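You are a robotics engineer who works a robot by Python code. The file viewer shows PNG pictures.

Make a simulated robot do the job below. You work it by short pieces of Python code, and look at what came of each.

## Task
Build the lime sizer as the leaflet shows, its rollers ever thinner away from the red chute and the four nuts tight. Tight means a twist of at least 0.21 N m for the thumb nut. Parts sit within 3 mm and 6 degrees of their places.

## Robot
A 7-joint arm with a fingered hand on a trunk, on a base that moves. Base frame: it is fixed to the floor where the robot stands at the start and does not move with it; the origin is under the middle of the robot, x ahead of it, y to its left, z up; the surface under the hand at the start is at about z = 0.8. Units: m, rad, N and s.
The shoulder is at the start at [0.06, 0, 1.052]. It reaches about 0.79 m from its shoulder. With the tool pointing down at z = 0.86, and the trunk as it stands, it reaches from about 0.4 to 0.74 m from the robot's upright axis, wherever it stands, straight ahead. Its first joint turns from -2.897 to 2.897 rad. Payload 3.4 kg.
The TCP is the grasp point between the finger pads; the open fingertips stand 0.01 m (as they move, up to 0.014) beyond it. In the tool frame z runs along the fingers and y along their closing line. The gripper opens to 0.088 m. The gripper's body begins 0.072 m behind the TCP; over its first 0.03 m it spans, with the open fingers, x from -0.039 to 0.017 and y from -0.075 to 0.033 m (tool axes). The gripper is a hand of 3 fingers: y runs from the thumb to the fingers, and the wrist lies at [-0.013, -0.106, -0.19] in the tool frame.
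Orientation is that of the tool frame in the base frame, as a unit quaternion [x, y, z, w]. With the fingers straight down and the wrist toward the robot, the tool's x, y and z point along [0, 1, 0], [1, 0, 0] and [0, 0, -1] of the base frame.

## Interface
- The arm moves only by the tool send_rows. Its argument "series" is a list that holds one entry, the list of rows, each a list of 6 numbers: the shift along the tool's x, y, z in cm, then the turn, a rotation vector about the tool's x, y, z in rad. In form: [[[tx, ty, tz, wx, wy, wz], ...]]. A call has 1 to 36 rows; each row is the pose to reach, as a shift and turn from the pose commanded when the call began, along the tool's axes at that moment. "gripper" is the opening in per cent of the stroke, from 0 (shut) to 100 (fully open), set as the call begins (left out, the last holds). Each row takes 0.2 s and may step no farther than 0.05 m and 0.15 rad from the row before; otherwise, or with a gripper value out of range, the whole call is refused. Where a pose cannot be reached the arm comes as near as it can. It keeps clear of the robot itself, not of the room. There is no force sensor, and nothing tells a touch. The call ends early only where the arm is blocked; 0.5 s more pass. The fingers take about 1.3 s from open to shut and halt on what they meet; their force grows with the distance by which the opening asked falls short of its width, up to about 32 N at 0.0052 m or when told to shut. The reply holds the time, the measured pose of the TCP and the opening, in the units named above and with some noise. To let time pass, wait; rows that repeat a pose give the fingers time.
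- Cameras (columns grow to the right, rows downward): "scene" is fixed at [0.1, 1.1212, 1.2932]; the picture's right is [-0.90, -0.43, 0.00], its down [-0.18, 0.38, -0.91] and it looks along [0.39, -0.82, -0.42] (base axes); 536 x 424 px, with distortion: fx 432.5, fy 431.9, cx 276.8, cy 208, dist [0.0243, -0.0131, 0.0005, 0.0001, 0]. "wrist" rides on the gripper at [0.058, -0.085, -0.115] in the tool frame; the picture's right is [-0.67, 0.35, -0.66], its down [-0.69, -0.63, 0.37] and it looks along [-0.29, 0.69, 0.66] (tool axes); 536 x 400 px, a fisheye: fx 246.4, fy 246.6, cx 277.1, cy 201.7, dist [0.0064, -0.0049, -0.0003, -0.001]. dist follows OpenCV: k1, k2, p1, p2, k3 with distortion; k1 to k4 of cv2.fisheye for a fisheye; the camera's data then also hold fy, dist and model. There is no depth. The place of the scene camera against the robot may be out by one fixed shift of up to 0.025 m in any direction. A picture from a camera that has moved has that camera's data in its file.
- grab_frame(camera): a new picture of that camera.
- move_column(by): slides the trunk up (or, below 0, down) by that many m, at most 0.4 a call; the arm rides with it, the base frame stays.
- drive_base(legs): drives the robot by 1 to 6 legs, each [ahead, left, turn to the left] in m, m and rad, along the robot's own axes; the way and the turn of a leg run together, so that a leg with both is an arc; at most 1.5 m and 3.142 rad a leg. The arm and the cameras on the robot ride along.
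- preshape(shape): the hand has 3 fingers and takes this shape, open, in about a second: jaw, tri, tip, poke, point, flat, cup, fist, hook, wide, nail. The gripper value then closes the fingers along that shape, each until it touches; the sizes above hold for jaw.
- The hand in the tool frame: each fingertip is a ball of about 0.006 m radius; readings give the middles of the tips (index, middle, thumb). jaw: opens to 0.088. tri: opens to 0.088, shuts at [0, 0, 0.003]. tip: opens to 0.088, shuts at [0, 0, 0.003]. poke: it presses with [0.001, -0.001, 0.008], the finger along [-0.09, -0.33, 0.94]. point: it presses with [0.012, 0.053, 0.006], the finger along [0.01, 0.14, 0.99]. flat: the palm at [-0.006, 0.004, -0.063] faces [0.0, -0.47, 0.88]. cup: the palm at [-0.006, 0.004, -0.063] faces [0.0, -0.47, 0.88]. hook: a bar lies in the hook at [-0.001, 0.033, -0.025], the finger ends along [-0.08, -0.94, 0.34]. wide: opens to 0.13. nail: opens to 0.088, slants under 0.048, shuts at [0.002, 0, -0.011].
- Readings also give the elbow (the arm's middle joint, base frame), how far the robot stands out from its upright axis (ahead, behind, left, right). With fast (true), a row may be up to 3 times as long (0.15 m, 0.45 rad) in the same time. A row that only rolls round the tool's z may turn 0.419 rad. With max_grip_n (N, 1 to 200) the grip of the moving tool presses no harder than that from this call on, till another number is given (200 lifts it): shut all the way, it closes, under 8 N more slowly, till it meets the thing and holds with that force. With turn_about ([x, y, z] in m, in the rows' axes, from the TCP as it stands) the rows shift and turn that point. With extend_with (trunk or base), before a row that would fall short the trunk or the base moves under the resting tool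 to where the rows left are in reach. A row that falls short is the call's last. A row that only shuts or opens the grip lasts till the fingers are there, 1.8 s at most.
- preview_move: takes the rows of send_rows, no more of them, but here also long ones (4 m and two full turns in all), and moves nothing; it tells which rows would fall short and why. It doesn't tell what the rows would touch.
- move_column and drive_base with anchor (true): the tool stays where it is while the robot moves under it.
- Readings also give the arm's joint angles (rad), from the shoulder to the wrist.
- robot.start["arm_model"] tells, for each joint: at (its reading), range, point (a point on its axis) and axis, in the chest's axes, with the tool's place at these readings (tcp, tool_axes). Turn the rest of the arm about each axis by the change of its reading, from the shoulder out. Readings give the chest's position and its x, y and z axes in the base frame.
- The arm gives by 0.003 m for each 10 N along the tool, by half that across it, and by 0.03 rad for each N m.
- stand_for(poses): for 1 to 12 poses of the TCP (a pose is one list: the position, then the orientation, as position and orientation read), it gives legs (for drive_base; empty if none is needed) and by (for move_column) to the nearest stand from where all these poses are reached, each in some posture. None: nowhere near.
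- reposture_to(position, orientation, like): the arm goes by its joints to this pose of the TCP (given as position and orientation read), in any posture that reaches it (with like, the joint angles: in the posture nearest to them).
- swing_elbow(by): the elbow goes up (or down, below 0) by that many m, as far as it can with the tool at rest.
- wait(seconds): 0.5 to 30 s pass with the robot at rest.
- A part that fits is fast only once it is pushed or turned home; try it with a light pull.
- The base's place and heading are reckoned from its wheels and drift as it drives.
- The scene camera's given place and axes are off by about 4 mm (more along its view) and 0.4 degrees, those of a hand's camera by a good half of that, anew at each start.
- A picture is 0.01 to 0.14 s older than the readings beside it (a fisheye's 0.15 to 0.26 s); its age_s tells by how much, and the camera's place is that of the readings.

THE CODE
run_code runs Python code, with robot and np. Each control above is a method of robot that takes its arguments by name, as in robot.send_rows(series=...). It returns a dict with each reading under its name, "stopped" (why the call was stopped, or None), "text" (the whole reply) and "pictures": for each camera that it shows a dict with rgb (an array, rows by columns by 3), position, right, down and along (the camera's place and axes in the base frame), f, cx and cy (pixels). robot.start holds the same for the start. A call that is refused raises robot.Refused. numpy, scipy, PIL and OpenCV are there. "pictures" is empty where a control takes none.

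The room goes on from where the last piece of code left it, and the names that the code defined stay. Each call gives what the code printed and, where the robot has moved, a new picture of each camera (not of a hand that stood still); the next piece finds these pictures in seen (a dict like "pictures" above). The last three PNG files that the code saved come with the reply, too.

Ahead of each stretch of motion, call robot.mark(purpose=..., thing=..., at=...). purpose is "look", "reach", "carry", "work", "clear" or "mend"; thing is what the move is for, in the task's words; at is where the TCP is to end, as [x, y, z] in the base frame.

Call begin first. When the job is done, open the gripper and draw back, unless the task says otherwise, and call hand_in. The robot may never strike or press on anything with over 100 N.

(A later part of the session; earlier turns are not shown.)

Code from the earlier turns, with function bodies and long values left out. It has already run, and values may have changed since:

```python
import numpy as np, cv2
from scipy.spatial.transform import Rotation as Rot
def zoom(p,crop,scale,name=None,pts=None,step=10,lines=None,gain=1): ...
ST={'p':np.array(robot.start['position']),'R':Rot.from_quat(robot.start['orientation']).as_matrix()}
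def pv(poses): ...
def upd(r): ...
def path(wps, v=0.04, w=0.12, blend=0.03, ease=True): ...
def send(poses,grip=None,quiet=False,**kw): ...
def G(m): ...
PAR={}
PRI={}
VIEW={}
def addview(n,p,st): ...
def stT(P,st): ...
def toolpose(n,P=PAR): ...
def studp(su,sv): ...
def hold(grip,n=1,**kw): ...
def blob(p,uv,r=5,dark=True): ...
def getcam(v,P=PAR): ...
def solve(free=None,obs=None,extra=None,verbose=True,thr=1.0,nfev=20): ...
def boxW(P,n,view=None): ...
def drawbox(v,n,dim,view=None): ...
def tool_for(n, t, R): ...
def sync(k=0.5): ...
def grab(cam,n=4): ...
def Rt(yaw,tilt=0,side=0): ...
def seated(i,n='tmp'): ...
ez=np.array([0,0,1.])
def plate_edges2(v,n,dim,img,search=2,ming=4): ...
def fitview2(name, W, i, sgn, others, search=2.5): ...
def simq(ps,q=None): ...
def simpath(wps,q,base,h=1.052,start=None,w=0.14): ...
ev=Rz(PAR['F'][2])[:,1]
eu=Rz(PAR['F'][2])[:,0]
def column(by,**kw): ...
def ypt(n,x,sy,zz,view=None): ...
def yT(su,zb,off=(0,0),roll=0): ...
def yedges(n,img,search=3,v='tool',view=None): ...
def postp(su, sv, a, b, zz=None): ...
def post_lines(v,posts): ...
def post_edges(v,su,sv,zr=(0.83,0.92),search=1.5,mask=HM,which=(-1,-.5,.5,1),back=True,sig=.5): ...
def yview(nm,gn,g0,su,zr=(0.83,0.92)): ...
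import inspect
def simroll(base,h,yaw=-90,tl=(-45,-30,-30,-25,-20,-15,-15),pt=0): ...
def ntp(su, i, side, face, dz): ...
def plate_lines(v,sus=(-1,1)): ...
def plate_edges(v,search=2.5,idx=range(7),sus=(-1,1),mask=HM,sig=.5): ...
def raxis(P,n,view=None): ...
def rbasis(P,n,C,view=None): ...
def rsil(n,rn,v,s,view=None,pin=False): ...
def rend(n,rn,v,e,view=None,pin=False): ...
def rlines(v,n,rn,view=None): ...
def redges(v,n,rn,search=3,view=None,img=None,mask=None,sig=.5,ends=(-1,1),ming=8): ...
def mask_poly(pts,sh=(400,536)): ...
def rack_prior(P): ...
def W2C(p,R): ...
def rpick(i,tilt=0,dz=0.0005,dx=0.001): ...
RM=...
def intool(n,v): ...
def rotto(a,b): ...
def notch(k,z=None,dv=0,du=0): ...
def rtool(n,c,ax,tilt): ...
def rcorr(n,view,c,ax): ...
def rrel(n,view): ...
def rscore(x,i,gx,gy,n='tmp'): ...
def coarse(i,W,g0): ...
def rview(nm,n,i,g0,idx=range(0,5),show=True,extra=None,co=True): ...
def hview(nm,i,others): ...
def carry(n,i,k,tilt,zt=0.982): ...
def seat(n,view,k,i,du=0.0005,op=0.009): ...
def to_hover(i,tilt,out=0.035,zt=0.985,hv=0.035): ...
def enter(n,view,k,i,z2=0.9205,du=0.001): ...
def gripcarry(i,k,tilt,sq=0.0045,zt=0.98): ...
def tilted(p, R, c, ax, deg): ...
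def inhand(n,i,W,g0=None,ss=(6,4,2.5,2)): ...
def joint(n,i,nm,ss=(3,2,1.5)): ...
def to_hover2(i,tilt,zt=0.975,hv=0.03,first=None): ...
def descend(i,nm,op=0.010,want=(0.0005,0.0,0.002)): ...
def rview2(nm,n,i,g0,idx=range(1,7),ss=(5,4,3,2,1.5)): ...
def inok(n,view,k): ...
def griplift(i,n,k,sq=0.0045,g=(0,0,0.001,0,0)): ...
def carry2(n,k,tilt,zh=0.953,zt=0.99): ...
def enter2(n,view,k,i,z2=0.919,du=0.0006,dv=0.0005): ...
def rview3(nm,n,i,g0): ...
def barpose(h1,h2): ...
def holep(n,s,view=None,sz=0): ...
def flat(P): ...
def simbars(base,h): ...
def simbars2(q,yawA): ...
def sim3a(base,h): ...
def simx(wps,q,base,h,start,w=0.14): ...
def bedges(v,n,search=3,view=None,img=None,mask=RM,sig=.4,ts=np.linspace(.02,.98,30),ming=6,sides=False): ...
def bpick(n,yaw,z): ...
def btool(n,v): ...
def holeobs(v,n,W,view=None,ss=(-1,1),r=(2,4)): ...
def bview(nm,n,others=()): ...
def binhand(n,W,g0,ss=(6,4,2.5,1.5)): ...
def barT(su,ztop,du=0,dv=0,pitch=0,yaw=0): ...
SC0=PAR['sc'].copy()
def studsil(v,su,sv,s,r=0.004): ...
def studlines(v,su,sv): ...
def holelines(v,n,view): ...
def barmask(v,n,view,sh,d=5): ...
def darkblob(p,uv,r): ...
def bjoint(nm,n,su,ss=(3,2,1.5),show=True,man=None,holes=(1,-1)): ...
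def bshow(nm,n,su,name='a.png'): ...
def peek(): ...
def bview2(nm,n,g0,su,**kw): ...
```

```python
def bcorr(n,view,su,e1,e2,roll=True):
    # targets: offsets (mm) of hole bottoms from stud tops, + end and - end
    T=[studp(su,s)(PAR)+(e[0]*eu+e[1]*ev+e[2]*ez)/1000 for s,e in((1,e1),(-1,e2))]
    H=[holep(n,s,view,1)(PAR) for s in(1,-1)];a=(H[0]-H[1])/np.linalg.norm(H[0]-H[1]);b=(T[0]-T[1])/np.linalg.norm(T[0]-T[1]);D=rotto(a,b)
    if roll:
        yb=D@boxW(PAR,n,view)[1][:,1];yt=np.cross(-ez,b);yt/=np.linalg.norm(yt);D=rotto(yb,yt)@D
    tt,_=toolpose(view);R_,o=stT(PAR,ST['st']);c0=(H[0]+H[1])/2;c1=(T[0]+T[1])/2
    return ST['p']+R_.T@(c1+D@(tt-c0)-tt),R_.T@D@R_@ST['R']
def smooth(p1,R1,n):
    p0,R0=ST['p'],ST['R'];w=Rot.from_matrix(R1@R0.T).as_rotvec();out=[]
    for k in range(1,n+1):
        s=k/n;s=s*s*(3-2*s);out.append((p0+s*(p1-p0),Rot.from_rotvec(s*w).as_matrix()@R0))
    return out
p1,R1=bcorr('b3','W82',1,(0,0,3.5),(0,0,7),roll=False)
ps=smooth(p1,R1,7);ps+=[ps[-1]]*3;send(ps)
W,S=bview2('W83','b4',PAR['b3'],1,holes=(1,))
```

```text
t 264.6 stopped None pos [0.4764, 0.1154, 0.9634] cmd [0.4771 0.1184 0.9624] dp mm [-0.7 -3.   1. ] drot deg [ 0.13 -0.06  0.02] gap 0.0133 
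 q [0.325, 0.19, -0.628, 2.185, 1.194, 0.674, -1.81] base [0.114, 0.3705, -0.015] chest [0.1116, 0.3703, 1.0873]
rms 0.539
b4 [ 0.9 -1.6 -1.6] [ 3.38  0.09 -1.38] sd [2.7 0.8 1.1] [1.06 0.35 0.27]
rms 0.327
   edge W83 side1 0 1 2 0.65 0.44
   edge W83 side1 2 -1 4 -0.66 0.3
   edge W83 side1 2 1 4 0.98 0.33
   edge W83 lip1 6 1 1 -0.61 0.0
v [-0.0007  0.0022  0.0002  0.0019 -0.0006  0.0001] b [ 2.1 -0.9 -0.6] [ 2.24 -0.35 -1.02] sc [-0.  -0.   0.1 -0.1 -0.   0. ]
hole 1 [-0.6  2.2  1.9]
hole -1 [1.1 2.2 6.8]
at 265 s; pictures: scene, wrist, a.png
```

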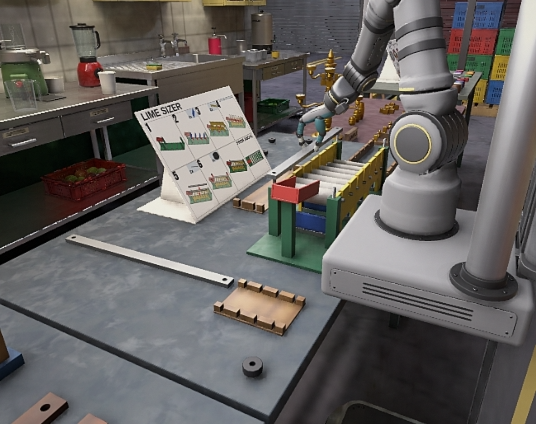

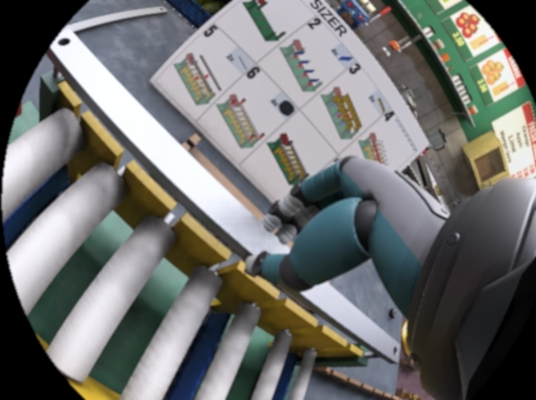

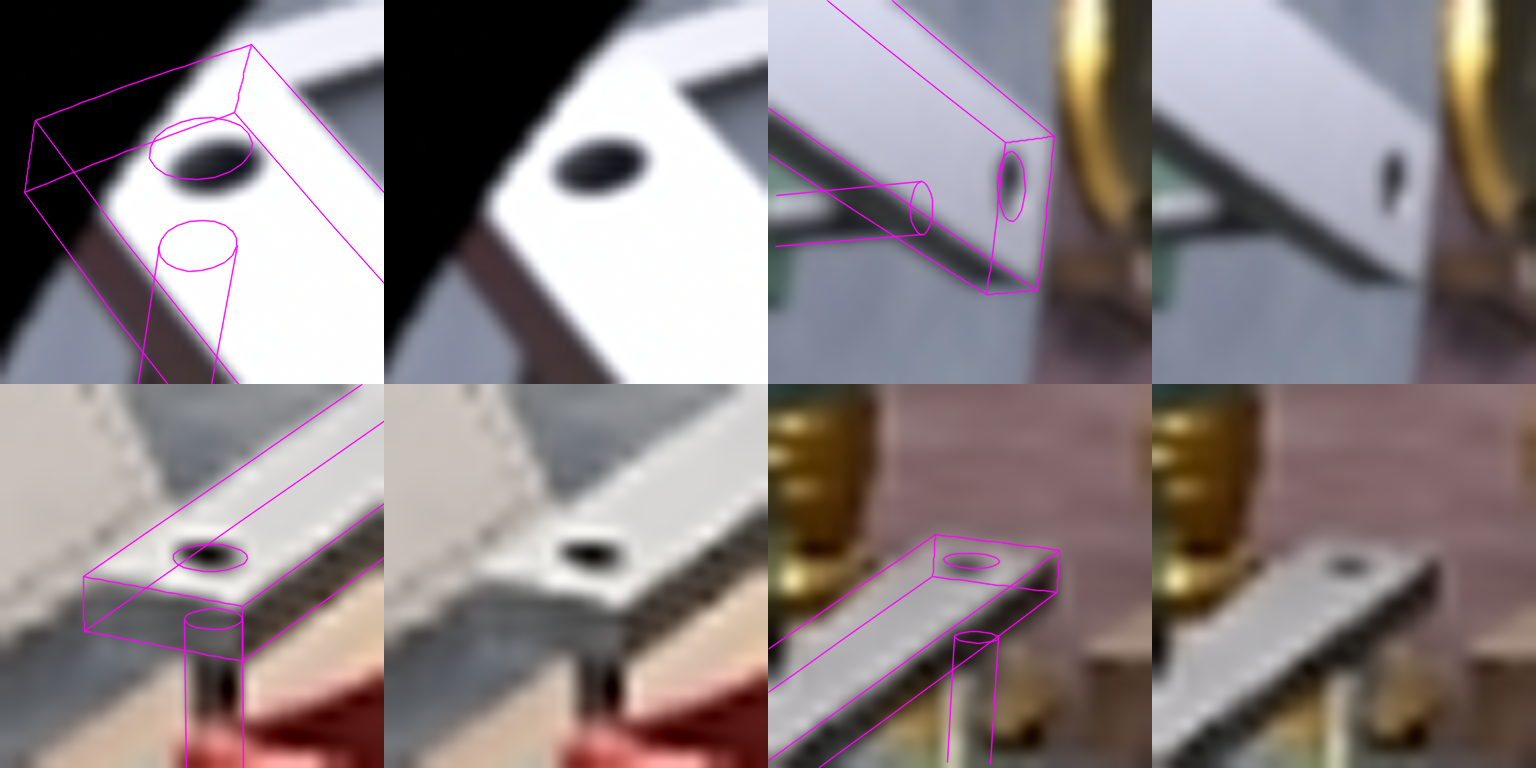

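```python
src=inspect.getsource(bjoint).replace('<268','<273').replace("for k in holes:\n            uv=darkblob","for k in (1,-1):\n            uv=darkblob").replace("E.append((sn,holep(n,k,nm),uv,.12,'Shole%d'%k))","E+=[(sn,holep(n,k,nm),uv,.2,'Shole%d'%k)] if k in holes else []").replace("blob(W,uv,4 if k>0 else 3)","(blob(W,darkblob(W,uv,3),4) if k>0 else blob(W,uv,3))")
exec(src);BJSRC=src
PAR['sc']=SC0.copy();bjoint('W82','b3',1,holes=(1,),show=False)
PAR['sc']=SC0.copy();bjoint('W83','b4',1,holes=(1,))
```

```text
rms 0.308
   edge W82 bot1 1 1 -1.15 0.0
   edge W82 lip1 2 -1 1 0.68 0.0
   edge W82 side1 2 1 3 0.68 0.18
   edge W82 bot1 5 1 0.55 0.0
   edge W82 stud1 1 2 -0.53 0.08
   edge tool b3 bot-1 23 0.65 0.19
   tool hole-1 [394.5 350.1] [0.3 0.9]
v [-0.0007  0.0018 -0.0004  0.0006 -0.0002  0.0005] b [-0.6  0.1  0.6] [ 1.54 -0.26 -0.93] sc [-0.  -0.   0.  -0.1 -0.   0. ]
hole 1 [ 9.1 -2.1 13.2]
hole -1 [-7.3 -1.8 12.9]
rms 0.308
   edge W83 side1 0 1 2 0.67 0.44
   edge W83 side1 2 -1 4 -0.65 0.3
   edge W83 side1 2 1 4 0.98 0.33
   edge W83 lip1 6 1 1 -0.64 0.0
   tool hole-1 [394.6 349.7] [0.3 1. ]
v [-0.0007  0.0021  0.0002  0.002  -0.0006  0.0001] b [-0.4  0.3  0.7] [ 1.41 -0.37 -0.96] sc [ 0.  -0.   0.  -0.1 -0.   0. ]
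hole 1 [ 0.9 -0.3  0.6]
hole -1 [ 2.2 -0.3  5.7]
at 265 s; pictures: a.png
```

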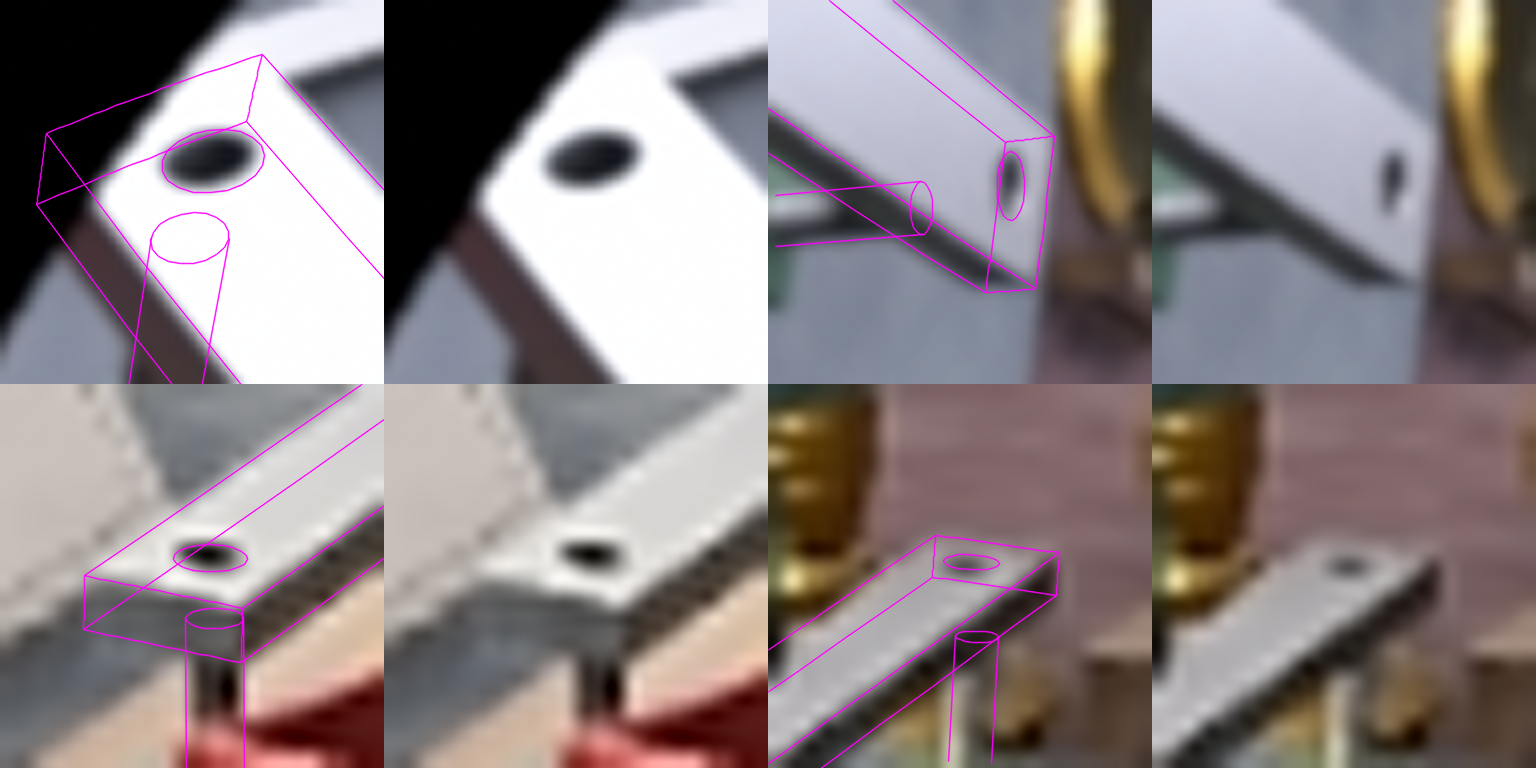

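```python
p1,R1=bcorr('b4','W83',1,(0,0,0.8),(0.2,0,6.5),roll=False);p2,R2=bcorr('b4','W83',1,(0,0,-4),(0.2,0,2.2),roll=False)
ps=smooth(p1,R1,2)+[(p1+(p2-p1)*s,R2) for s in(0.2,0.6,1,1)];send(ps)
W,S=bview2('W84','b5',PAR['b4'],1,holes=())
```

```text
t 266.1 stopped None pos [0.4767, 0.1164, 0.9598] cmd [0.4756 0.1188 0.9583] dp mm [ 1.1 -2.4  1.5] drot deg [ 0.29 -0.06  0.18] gap 0.0138 
 q [0.332, 0.195, -0.625, 2.194, 1.213, 0.674, -1.836] base [0.114, 0.3705, -0.015] chest [0.1115, 0.3702, 1.0873]
rms 0.414
b5 [-0.5 -0.8 -0.5] [ 2.79 -0.17 -1.  ] sd [2.7 0.8 1.1] [1.07 0.35 0.27]
rms 0.388
   edge W84 side1 0 1 3 -0.58 0.46
   edge W84 bot1 1 1 -1.33 0.0
   edge W84 side1 2 1 3 0.64 0.14
   edge W84 lip1 5 -1 1 0.67 0.0
   edge W84 lip1 6 -1 1 0.61 0.0
   edge tool b5 bot-1 23 0.61 0.2
   tool hole-1 [394.5 350.2] [0.6 1.1]
v [-0.001   0.0023  0.0011 -0.001  -0.0002 -0.0003] b [-1.7 -0.2  0.2] [ 1.97 -0.15 -1.02] sc [ 0.   0.   0.  -0.1 -0.   0.1]
hole 1 [-0.9 -1.9 -1.8]
hole -1 [ 0.3 -1.9  2.1]
at 266 s; pictures: scene, wrist, a.png
```

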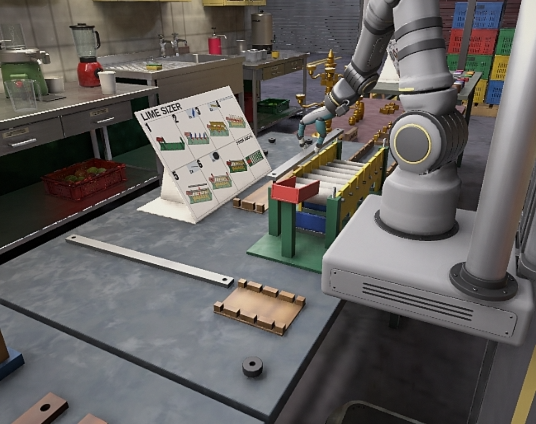

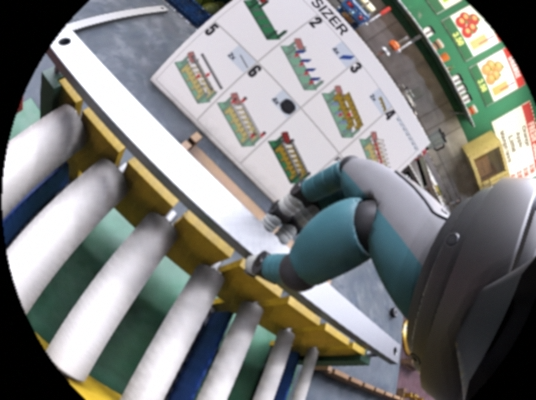

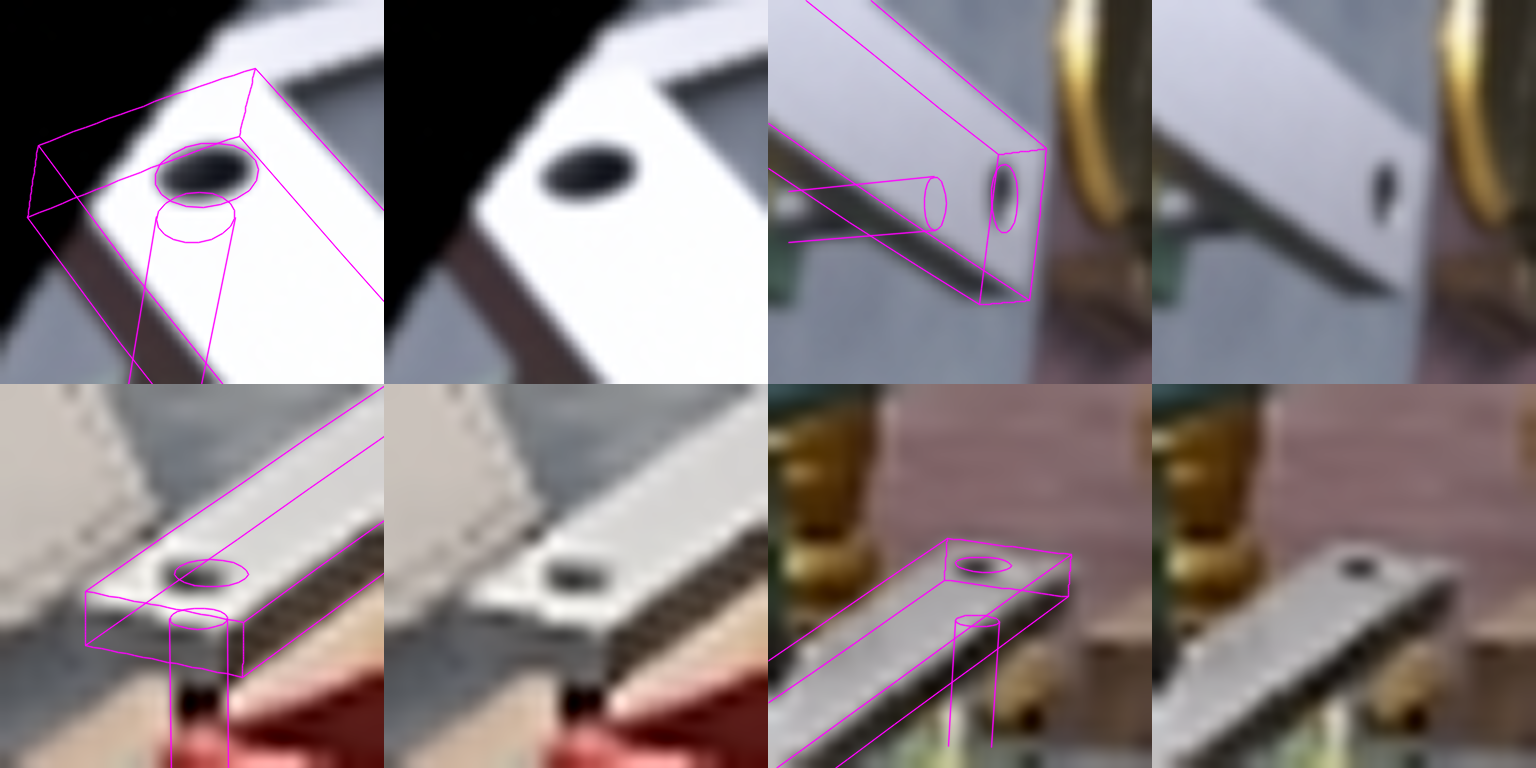

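```python
p1,R1=ST['p'].copy(),ST['R'];send([(p1-[0,0,d],R1) for d in(0.0015,0.0035,0.0055,0.0075,0.0075)])
W,S=bview2('W85','b6',PAR['b5'],1,holes=())
```

```text
t 267.3 stopped None pos [0.4758, 0.1154, 0.9525] cmd [0.4756 0.1188 0.9508] dp mm [ 0.2 -3.4  1.7] drot deg [0.21 0.02 0.18] gap 0.0139 
 q [0.34, 0.215, -0.618, 2.199, 1.248, 0.674, -1.871] base [0.114, 0.3705, -0.015] chest [0.1116, 0.3703, 1.0873]
rms 0.611
   tool hole1 [61.9 43.2] [ 3.1 -0.5]
b6 [-2.5 -1.7 -1.3] [ 2.66 -0.83 -0.49] sd [2.1 0.4 0.6] [0.87 0.35 0.27]
rms 0.434
   edge W85 bot1 0 1 -0.77 0.0
   edge W85 bot1 1 1 1.14 0.0
   edge W85 side1 2 1 3 0.55 0.33
   tool hole1 [61.9 43.2] [ 2.6 -0.4]
v [-0.0017  0.002   0.0005  0.0007  0.0001  0.0011] b [-2.5 -0.6  0.3] [ 1.48 -0.37 -0.92] sc [ 0.  0.  0. -0. -0.  0.]
hole 1 [-2.1 -2.6 -9.2]
hole -1 [-0.1 -2.6 -4.5]
at 267 s; pictures: scene, wrist, a.png
```

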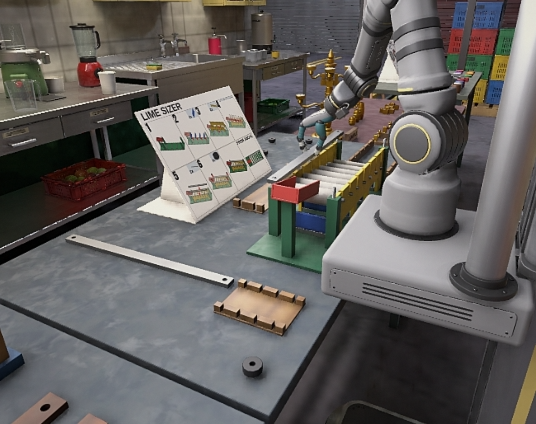

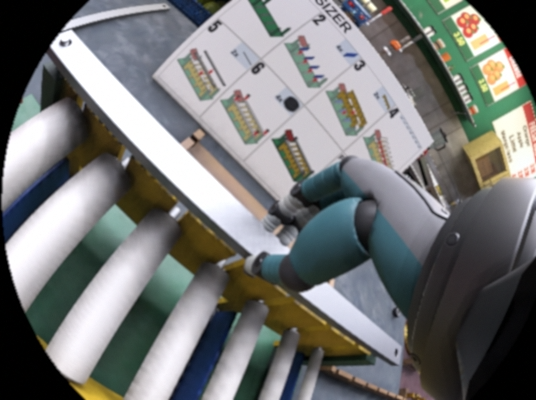

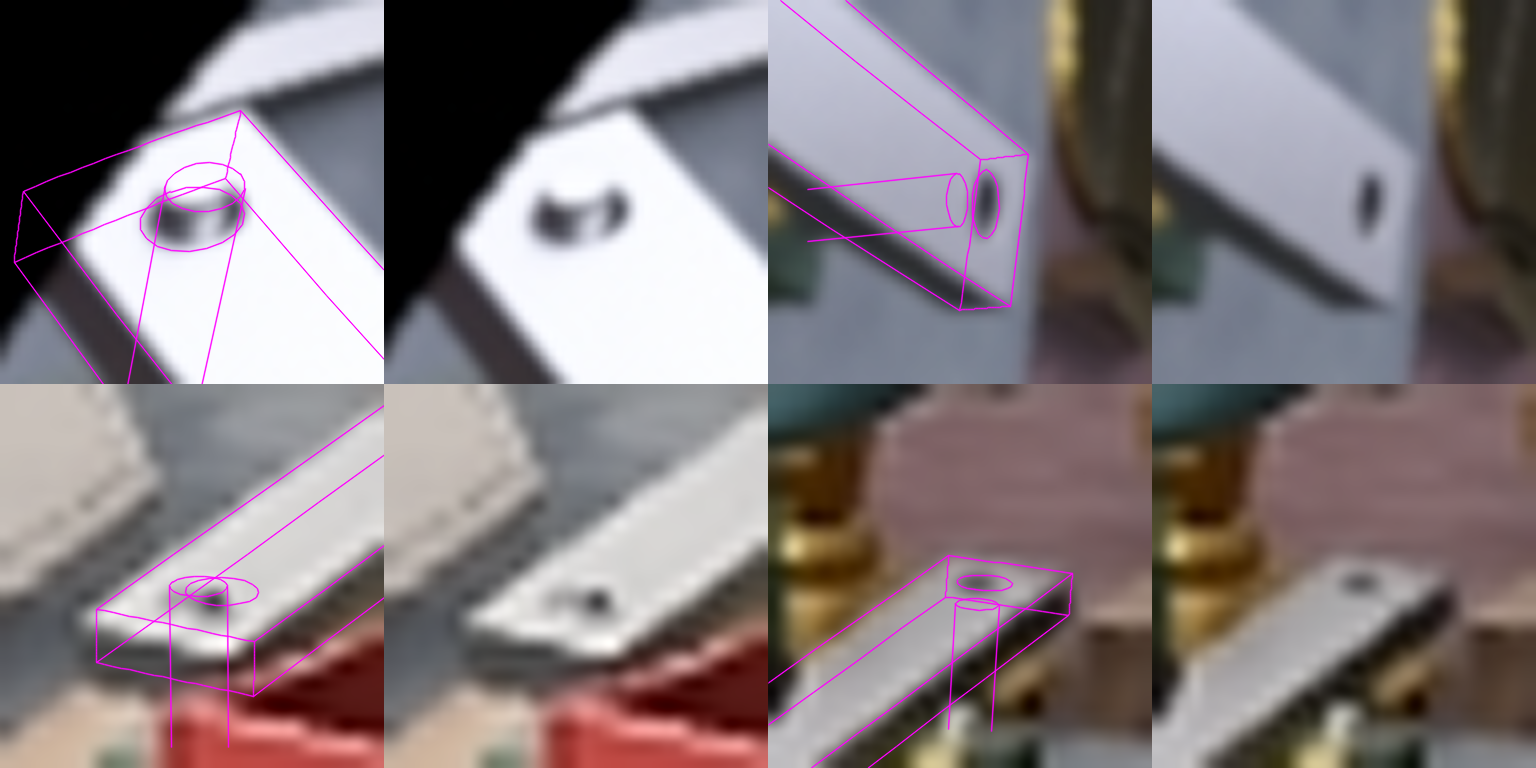

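```python
p1,R1=ST['p'].copy(),ST['R'];send([(p1+[0.0003,0.0003,-d],R1) for d in(0.002,0.006,0.010,0.014,0.0168,0.0178)])
W=grab('wrist',4);S=grab('scene',4);zoom(W,(340,320,420,390),10,'a.png',step=0);zoom(S,(255,125,355,200),9,'b.png',step=0);zoom(W,(30,10,110,80),10,'c.png',step=0)
```

```text
t 268.7 stopped None pos [0.4757, 0.1175, 0.9373] cmd [0.4759 0.1191 0.933 ] dp mm [-0.2 -1.6  4.3] drot deg [ 0.12 -0.22  0.26] gap 0.014 
 q [0.363, 0.265, -0.597, 2.208, 1.335, 0.674, -1.958] base [0.114, 0.3705, -0.015] chest [0.1098, 0.3703, 1.0886]
at 269 s; pictures: scene, wrist, a.png, b.png, c.png
```

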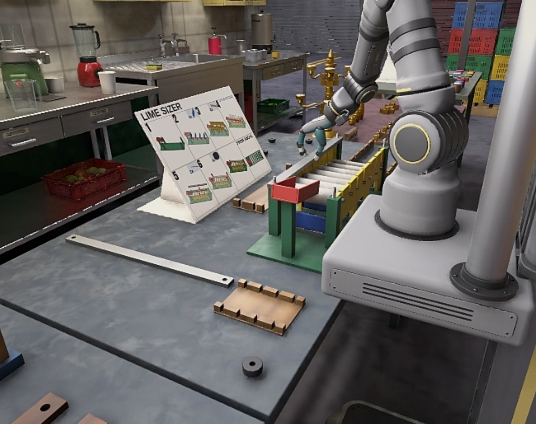

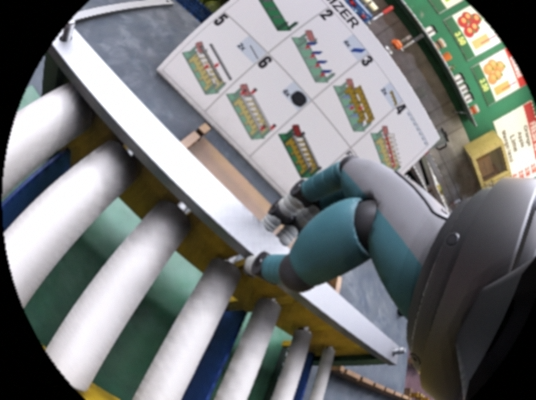

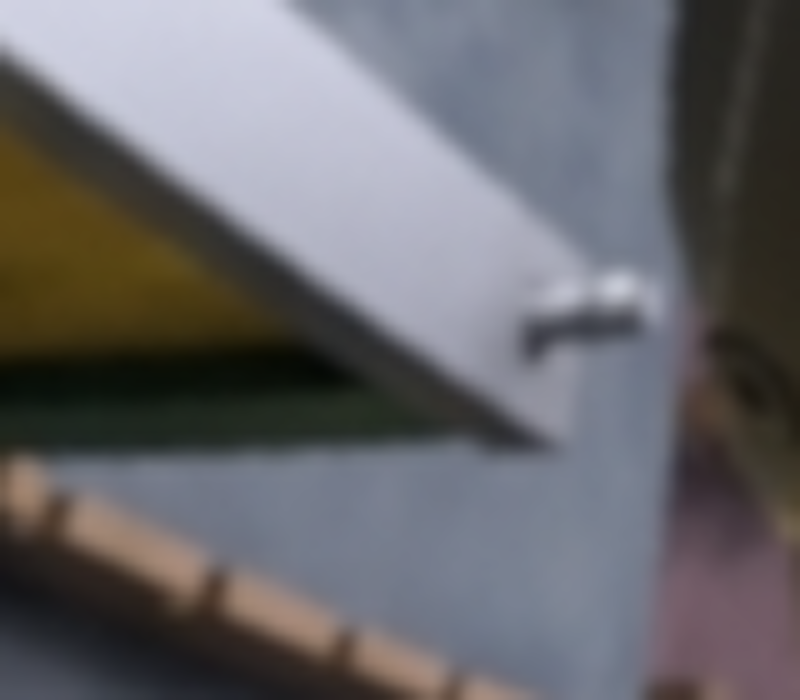

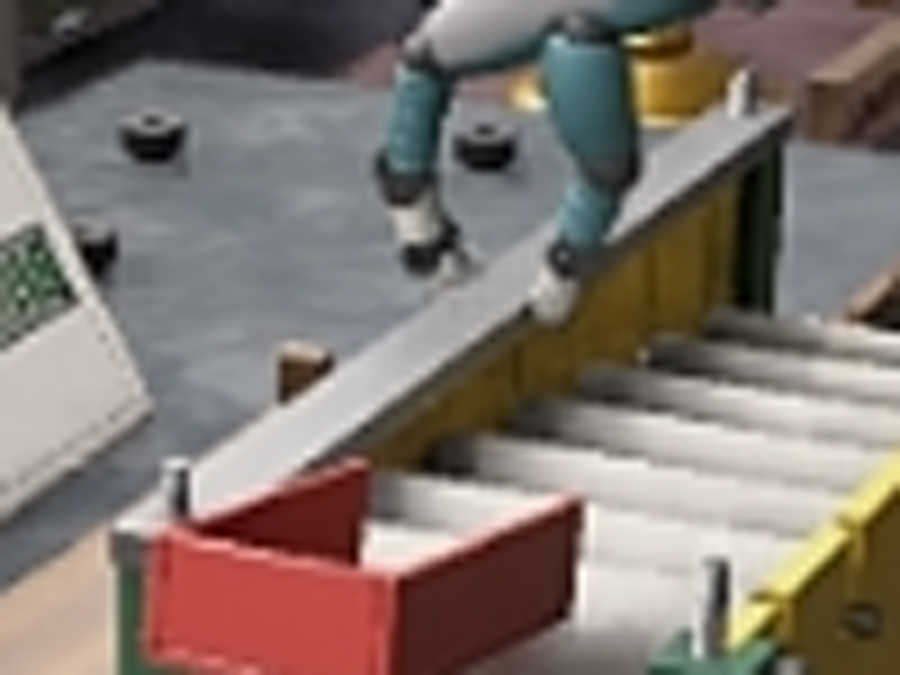

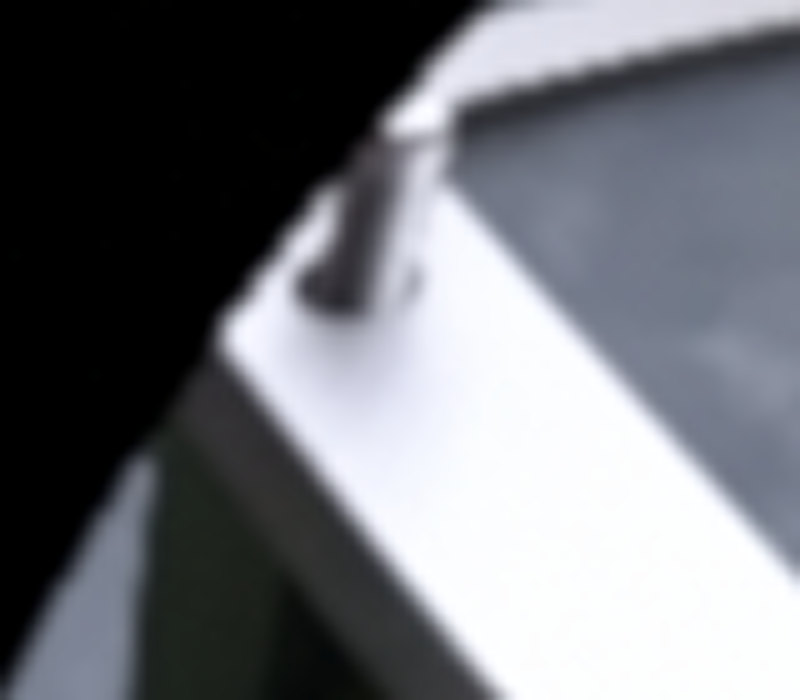

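```python
robot.mark(purpose='clear',thing='first grey bar',at=[0.48,0.13,0.99])
p0,R0=ST['p'].copy(),ST['R'];send([(p0+[0,0,0.002],R0)],G(0.036))
p,R=bpick('bB',90,0.835)
wps=[(p0+[0,0,0.035],R0,0.018),((0.52,0.22,1.0),Rt(25)),((0.62,0.45,0.97),Rt(75)),(p+[-0.005,0,0.05],R),(p,R,0.018)]
ps=path(wps,v=0.045,w=0.14);ps.append(ps[-1]);o=simq(ps);t=pv(ps);print(len(ps),t)
if t.startswith('every'):
    robot.mark(purpose='reach',thing='second grey bar',at=[0.695,0.536,0.81]);send(ps)
    W=bview('W86','bB')
```

```text
t 269.5 stopped None pos [0.475, 0.1165, 0.9358] cmd [0.4759 0.1191 0.935 ] dp mm [-0.9 -2.6  0.8] drot deg [ 0.2  -0.14  0.26] gap 0.0243 
 q [0.365, 0.267, -0.595, 2.21, 1.342, 0.672, -1.965] base [0.114, 0.3705, -0.015] chest [0.1101, 0.3698, 1.0883]
sim: q end [-0.17  1.2  -0.11  0.91  0.84  1.12 -1.86] max err 0.0001 elbow end [0.423 0.405 1.152] min elbow z 1.152 max step 0.23
20 every row is in reach
fingertips at the last pose, as now bent (base frame): [[0.69, 0.552, 0.833], [0.705, 0.553, 0.834], [0.695, 0.505, 0.834]]
t 274.6 stopped None pos [0.6973, 0.5306, 0.8396] cmd [0.6957 0.5313 0.8357] dp mm [ 1.6 -0.7  3.9] drot deg [-0.23 -0.11 -0.03] gap 0.0362 
 q [-0.157, 1.182, -0.091, 0.915, 0.824, 1.119, -1.855] base [0.114, 0.3705, -0.015] chest [0.1119, 0.3692, 1.0868]
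rms 0.169
[ 0.0005 -0.0008 -0.0008  0.0002 -0.0001  0.0013] [0.0008 0.0002 0.0003 0.003  0.0024 0.0016] [ 0.0023  0.0016  0.0288 -0.0029  0.0032 -0.0002]
at 275 s; pictures: scene, wrist, a.png
```

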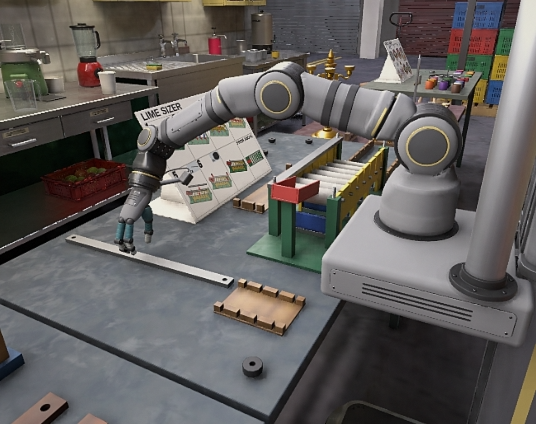

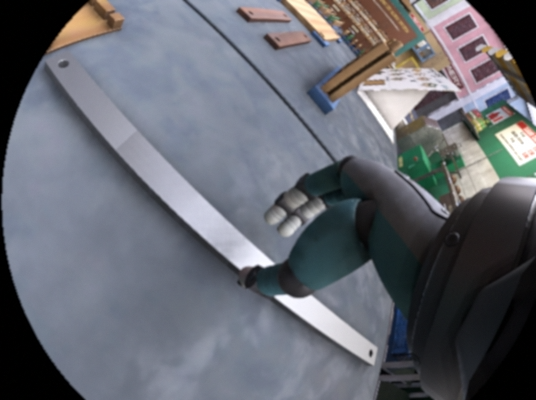

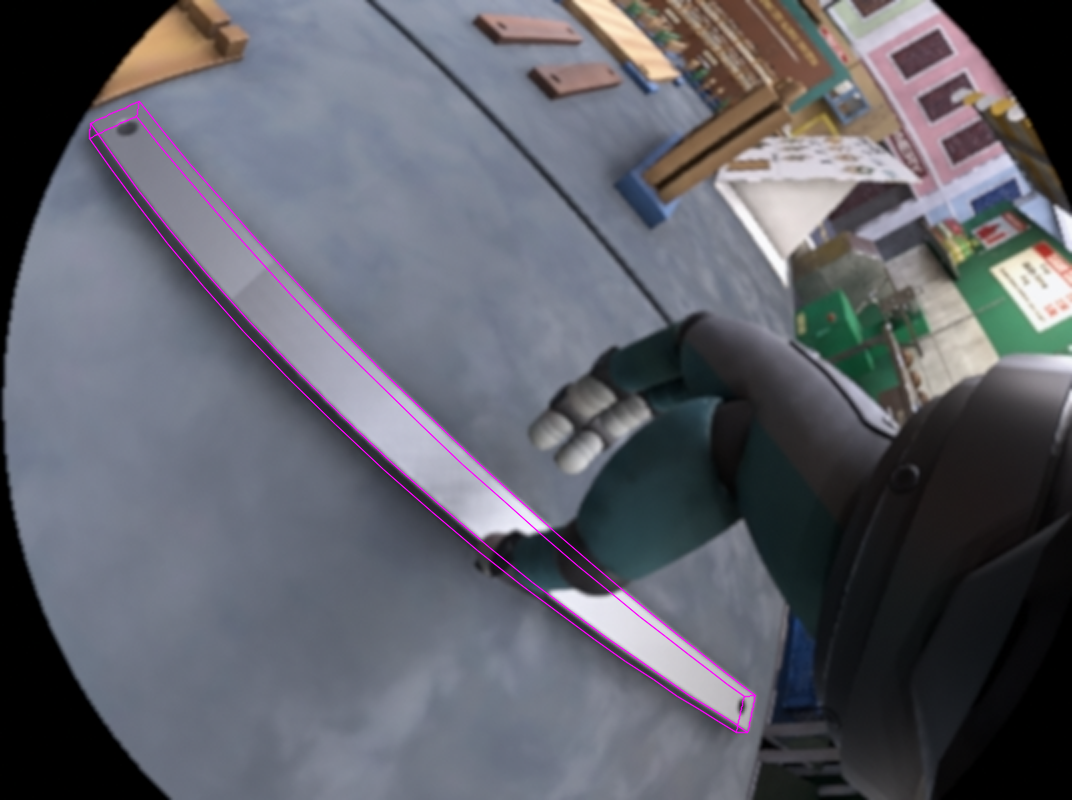

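```python
x=btool('bB','W86');R=ST['R'];p=ST['p']+R@(x[:3]-[-0.0005,0,-0.0012])
send(path([(p+[0,0,0.008],R,0.011),(p,R,0.004)])+[(p,R)]);print(ST['r']['fingertips'])
W=bview('W87','bB')
```

```text
t 276.1 stopped None pos [0.693, 0.5326, 0.8098] cmd [0.6929 0.5329 0.8057] dp mm [ 0.1 -0.3  4.1] drot deg [-0.   -0.23 -0.15] gap 0.0364 
 q [-0.15, 1.234, -0.07, 0.916, 0.831, 1.072, -1.892] base [0.114, 0.3705, -0.015] chest [0.1114, 0.369, 1.087]
[[0.0051, 0.0239, 0.0029], [-0.0094, 0.0242, 0.0039], [-0.0006, -0.0249, 0.0036]]
rms 0.198
[-0.0009 -0.0014 -0.0016  0.0002  0.0014  0.0006] [0.0008 0.0002 0.0003 0.0029 0.0022 0.0017] [-0.0031  0.0005  0.0008  0.0014  0.005  -0.0008]
at 276 s; pictures: scene, wrist, a.png
```

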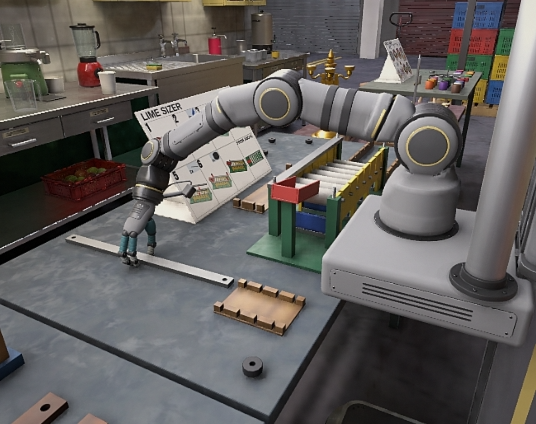

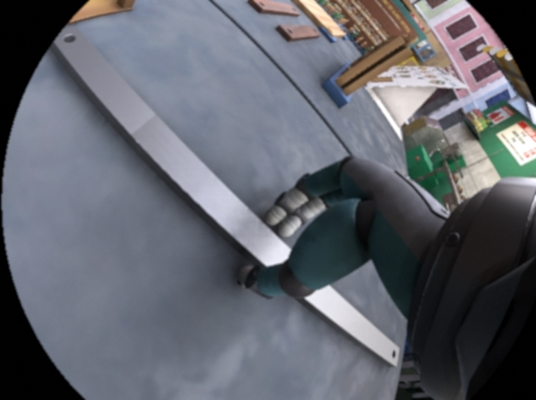

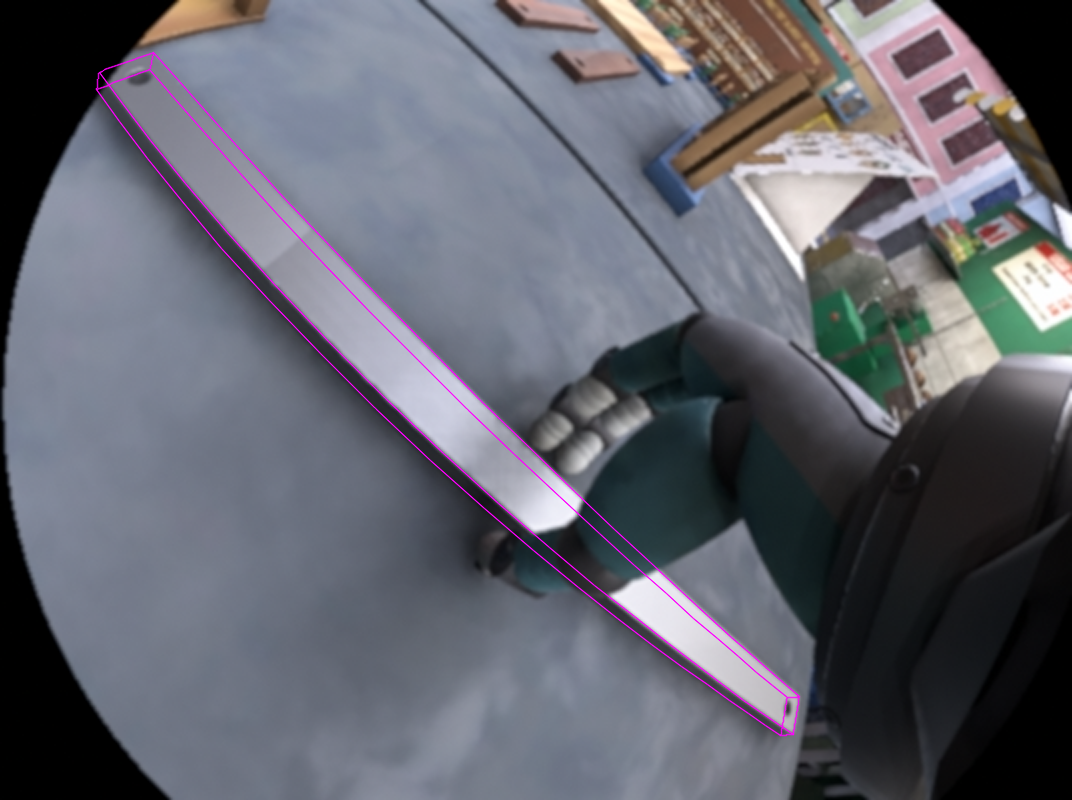

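```python
p=ST['p']+[0.0012,0,-0.0017];R=ST['R'];send([(p,R)]*2)
hold(0);print(ST['r']['fingertips'])
robot.mark(purpose='carry',thing='second grey bar',at=[0.338,0.126,0.935])
send(path([(p+[0,0,0.028],R,0.007)]));print(ST['r']['fingertips'])
W=grab('wrist',3);binhand('b7',W,PAR['b4'],ss=(10,6,4,2.5,1.5))
zoom(W,(0,0,536,400),2,'a.png',step=0,lines=drawbox('tool','b7','bd'))
S=grab('scene',4);zoom(S,(50,200,250,300),5,'b.png',step=0)
```

```text
t 276.8 stopped None pos [0.6941, 0.5325, 0.8104] cmd [0.6941 0.5329 0.804 ] dp mm [ 0.  -0.4  6.4] drot deg [-0.12 -0.34 -0.15] gap 0.0368 
 q [-0.152, 1.241, -0.072, 0.904, 0.829, 1.075, -1.887] base [0.114, 0.3705, -0.015] chest [0.1107, 0.3706, 1.0877]
t 277.6 stopped None pos [0.6939, 0.5328, 0.8109] cmd [0.6941 0.5329 0.804 ] dp mm [-0.2 -0.1  6.9] drot deg [-0.   -0.11 -0.15] gap 0.0236 
 q [-0.152, 1.239, -0.072, 0.906, 0.831, 1.075, -1.887] base [0.114, 0.3705, -0.015] chest [0.1105, 0.3707, 1.0877]
[[0.0064, 0.0195, 0.0034], [-0.0087, 0.0163, 0.0042], [0.0001, -0.0206, 0.0036]]
t 279.1 stopped None pos [0.6937, 0.5327, 0.8342] cmd [0.6941 0.5329 0.832 ] dp mm [-0.4 -0.2  2.2] drot deg [-0.23 -0.11 -0.15] gap 0.0114 
 q [-0.154, 1.176, -0.073, 0.941, 0.815, 1.096, -1.864] base [0.114, 0.3705, -0.015] chest [0.1122, 0.3706, 1.0865]
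[[0.0045, 0.0132, 0.0045], [-0.0104, 0.0132, 0.0031], [0.0005, -0.0157, 0.0035]]
rms 0.453
   edge tool b7 bot-1 22 0.71 0.24
   tool hole1 [80.7 38. ] [-1.7 -0.3]
b7 [-2.  -0.7  0.9] [ 1.78 -0.28  2.73] sd [2.1 0.4 0.4] [0.81 0.33 0.25]
at 279 s; pictures: scene, wrist, a.png, b.png
```

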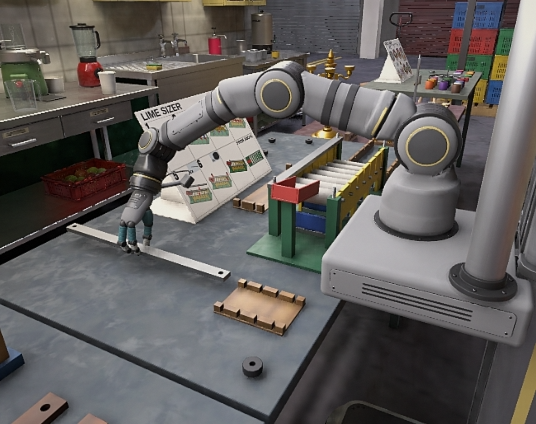

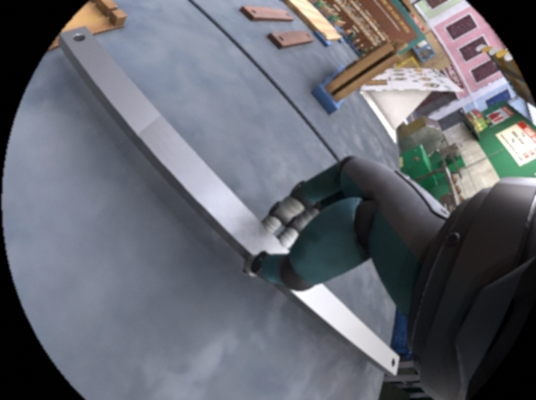

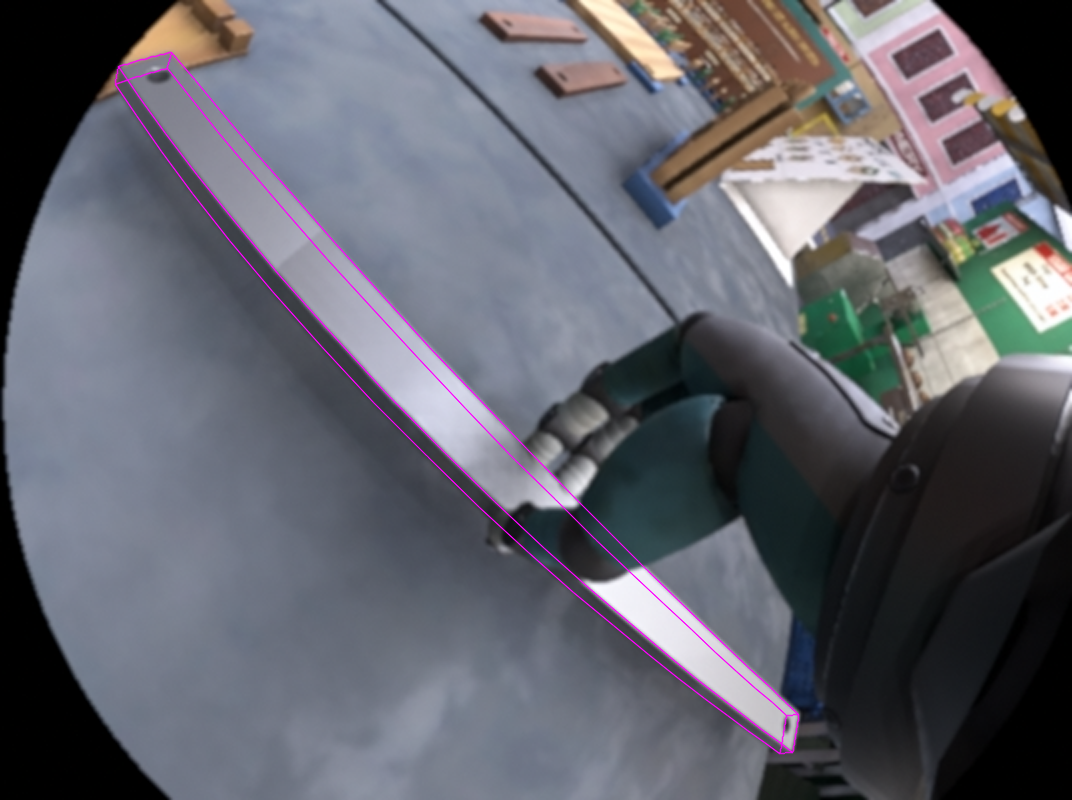

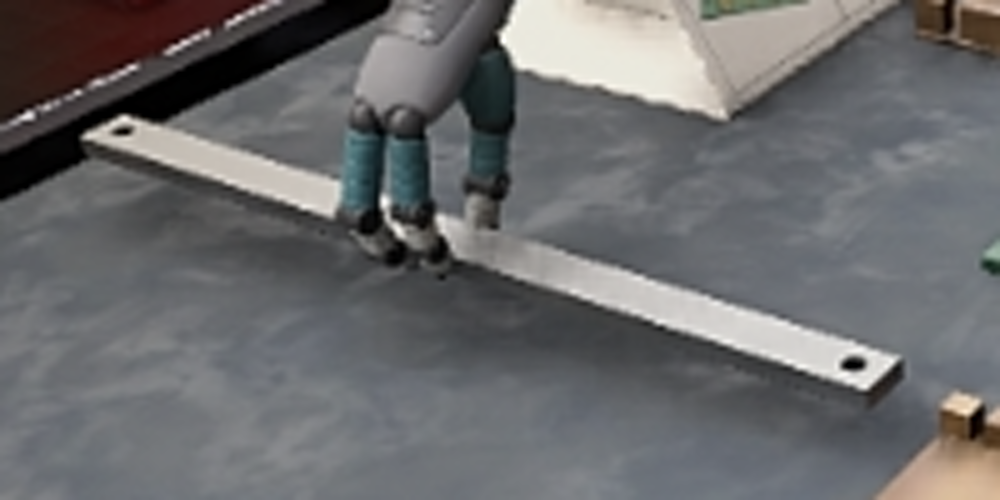

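```python
PAR['b8']=PAR['b7'].copy();PAR['b8'][5]=0.012
pT,RT=W2C(*tool_for('b8',*barT(-1,0.969)));print(pT)
p0,R0=ST['p'].copy(),ST['R']
wps=[((p0[0]-0.02,p0[1]+0.003,0.89),R0,0.025),((0.60,0.54,0.995),R0,0.035),((0.56,0.45,1.02),Rt(45)),((0.53,0.28,1.022),RT),((0.45,0.15,1.012),RT),(pT+[0.012,0,0.025],RT,0.028),(pT+[0,0,0.008],RT,0.014),(pT,RT,0.006)]
ps=path(wps,v=0.035,w=0.10);ps+=[ps[-1]]*2;o=simq(ps);print(len(ps));print(pv(ps[:36]))
th,Rh=boxW(PAR,'b8')
for (a_,b_),oo in list(zip(ps,o))[::2]:print(np.round(oo[0],2),[np.round(a_+b_@(th+Rh@np.array([s*0.217,0,0.008])),3) for s in(-1,1)])
```

```text
[0.3363 0.126  0.9706]
sim: q end [ 0.17 -0.21 -1.15  2.42  0.72  0.75 -1.83] max err 0.0 elbow end [0.128 0.346 1.345] min elbow z 1.167 max step 0.17
37
every row is in reach
fingertips at the last pose, as now bent (base frame): [[0.349, 0.129, 0.968], [0.349, 0.113, 0.969], [0.32, 0.125, 0.968]]
[-0.16  1.13 -0.07  0.99  0.82  1.09 -1.87] [array([0.909, 0.529, 0.836]), array([0.475, 0.536, 0.834])]
[-0.17  0.96 -0.08  1.15  0.81  1.1  -1.85] [array([0.894, 0.532, 0.881]), array([0.46 , 0.538, 0.879])]
[-0.2   0.7  -0.08  1.4   0.8   1.1  -1.84] [array([0.855, 0.534, 0.937]), array([0.421, 0.54 , 0.935])]
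[-0.23  0.48 -0.1   1.58  0.78  1.11 -1.79] [array([0.818, 0.529, 0.988]), array([0.384, 0.544, 0.986])]
[-0.22  0.36 -0.13  1.74  0.82  1.   -1.71] [array([0.803, 0.467, 0.994]), array([0.38 , 0.564, 0.992])]
[-0.22  0.24 -0.17  1.89  0.83  0.88 -1.61] [array([0.779, 0.404, 1.   ]), array([0.384, 0.582, 0.998])]
[-0.23  0.13 -0.2   2.01  0.82  0.77 -1.48] [array([0.748, 0.346, 1.006]), array([0.395, 0.597, 1.004])]
[-0.23  0.02 -0.23  2.11  0.76  0.66 -1.31] [array([0.711, 0.292, 1.012]), array([0.412, 0.607, 1.01 ])]
[-0.19 -0.06 -0.27  2.2   0.72  0.58 -1.19] [array([0.67 , 0.227, 1.013]), array([0.437, 0.593, 1.01 ])]
[-0.13 -0.13 -0.3   2.27  0.65  0.51 -1.06] [array([0.625, 0.165, 1.013]), array([0.467, 0.569, 1.011])]
[-0.05 -0.17 -0.31  2.31  0.56  0.45 -0.91] [array([0.576, 0.111, 1.013]), array([0.5  , 0.538, 1.012])]
[ 0.05 -0.19 -0.3   2.33  0.46  0.39 -0.74] [array([0.526, 0.065, 1.013]), array([0.534, 0.499, 1.013])]
[ 0.06 -0.22 -0.51  2.35  0.57  0.47 -1.03] [array([0.489, 0.009, 1.009]), array([0.506, 0.443, 1.009])]
[ 0.08 -0.18 -0.74  2.31  0.68  0.59 -1.32] [array([ 0.454, -0.048,  1.005]), array([0.471, 0.386, 1.005])]
[ 0.14 -0.2  -0.87  2.33  0.69  0.68 -1.5 ] [array([ 0.407, -0.077,  0.998]), array([0.424, 0.357, 0.998])]
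[ 0.22 -0.26 -0.97  2.38  0.63  0.74 -1.61] [array([ 0.355, -0.089,  0.989]), array([0.372, 0.345, 0.989])]
[ 0.21 -0.24 -1.09  2.41  0.66  0.76 -1.76] [array([ 0.328, -0.093,  0.971]), array([0.345, 0.341, 0.971])]
[ 0.17 -0.21 -1.15  2.42  0.72  0.75 -1.83] [array([ 0.327, -0.093,  0.962]), array([0.344, 0.341, 0.962])]
[ 0.17 -0.21 -1.15  2.42  0.72  0.75 -1.83] [array([ 0.327, -0.093,  0.962]), array([0.344, 0.341, 0.962])]
at 279 s; pictures: scene, wrist
```

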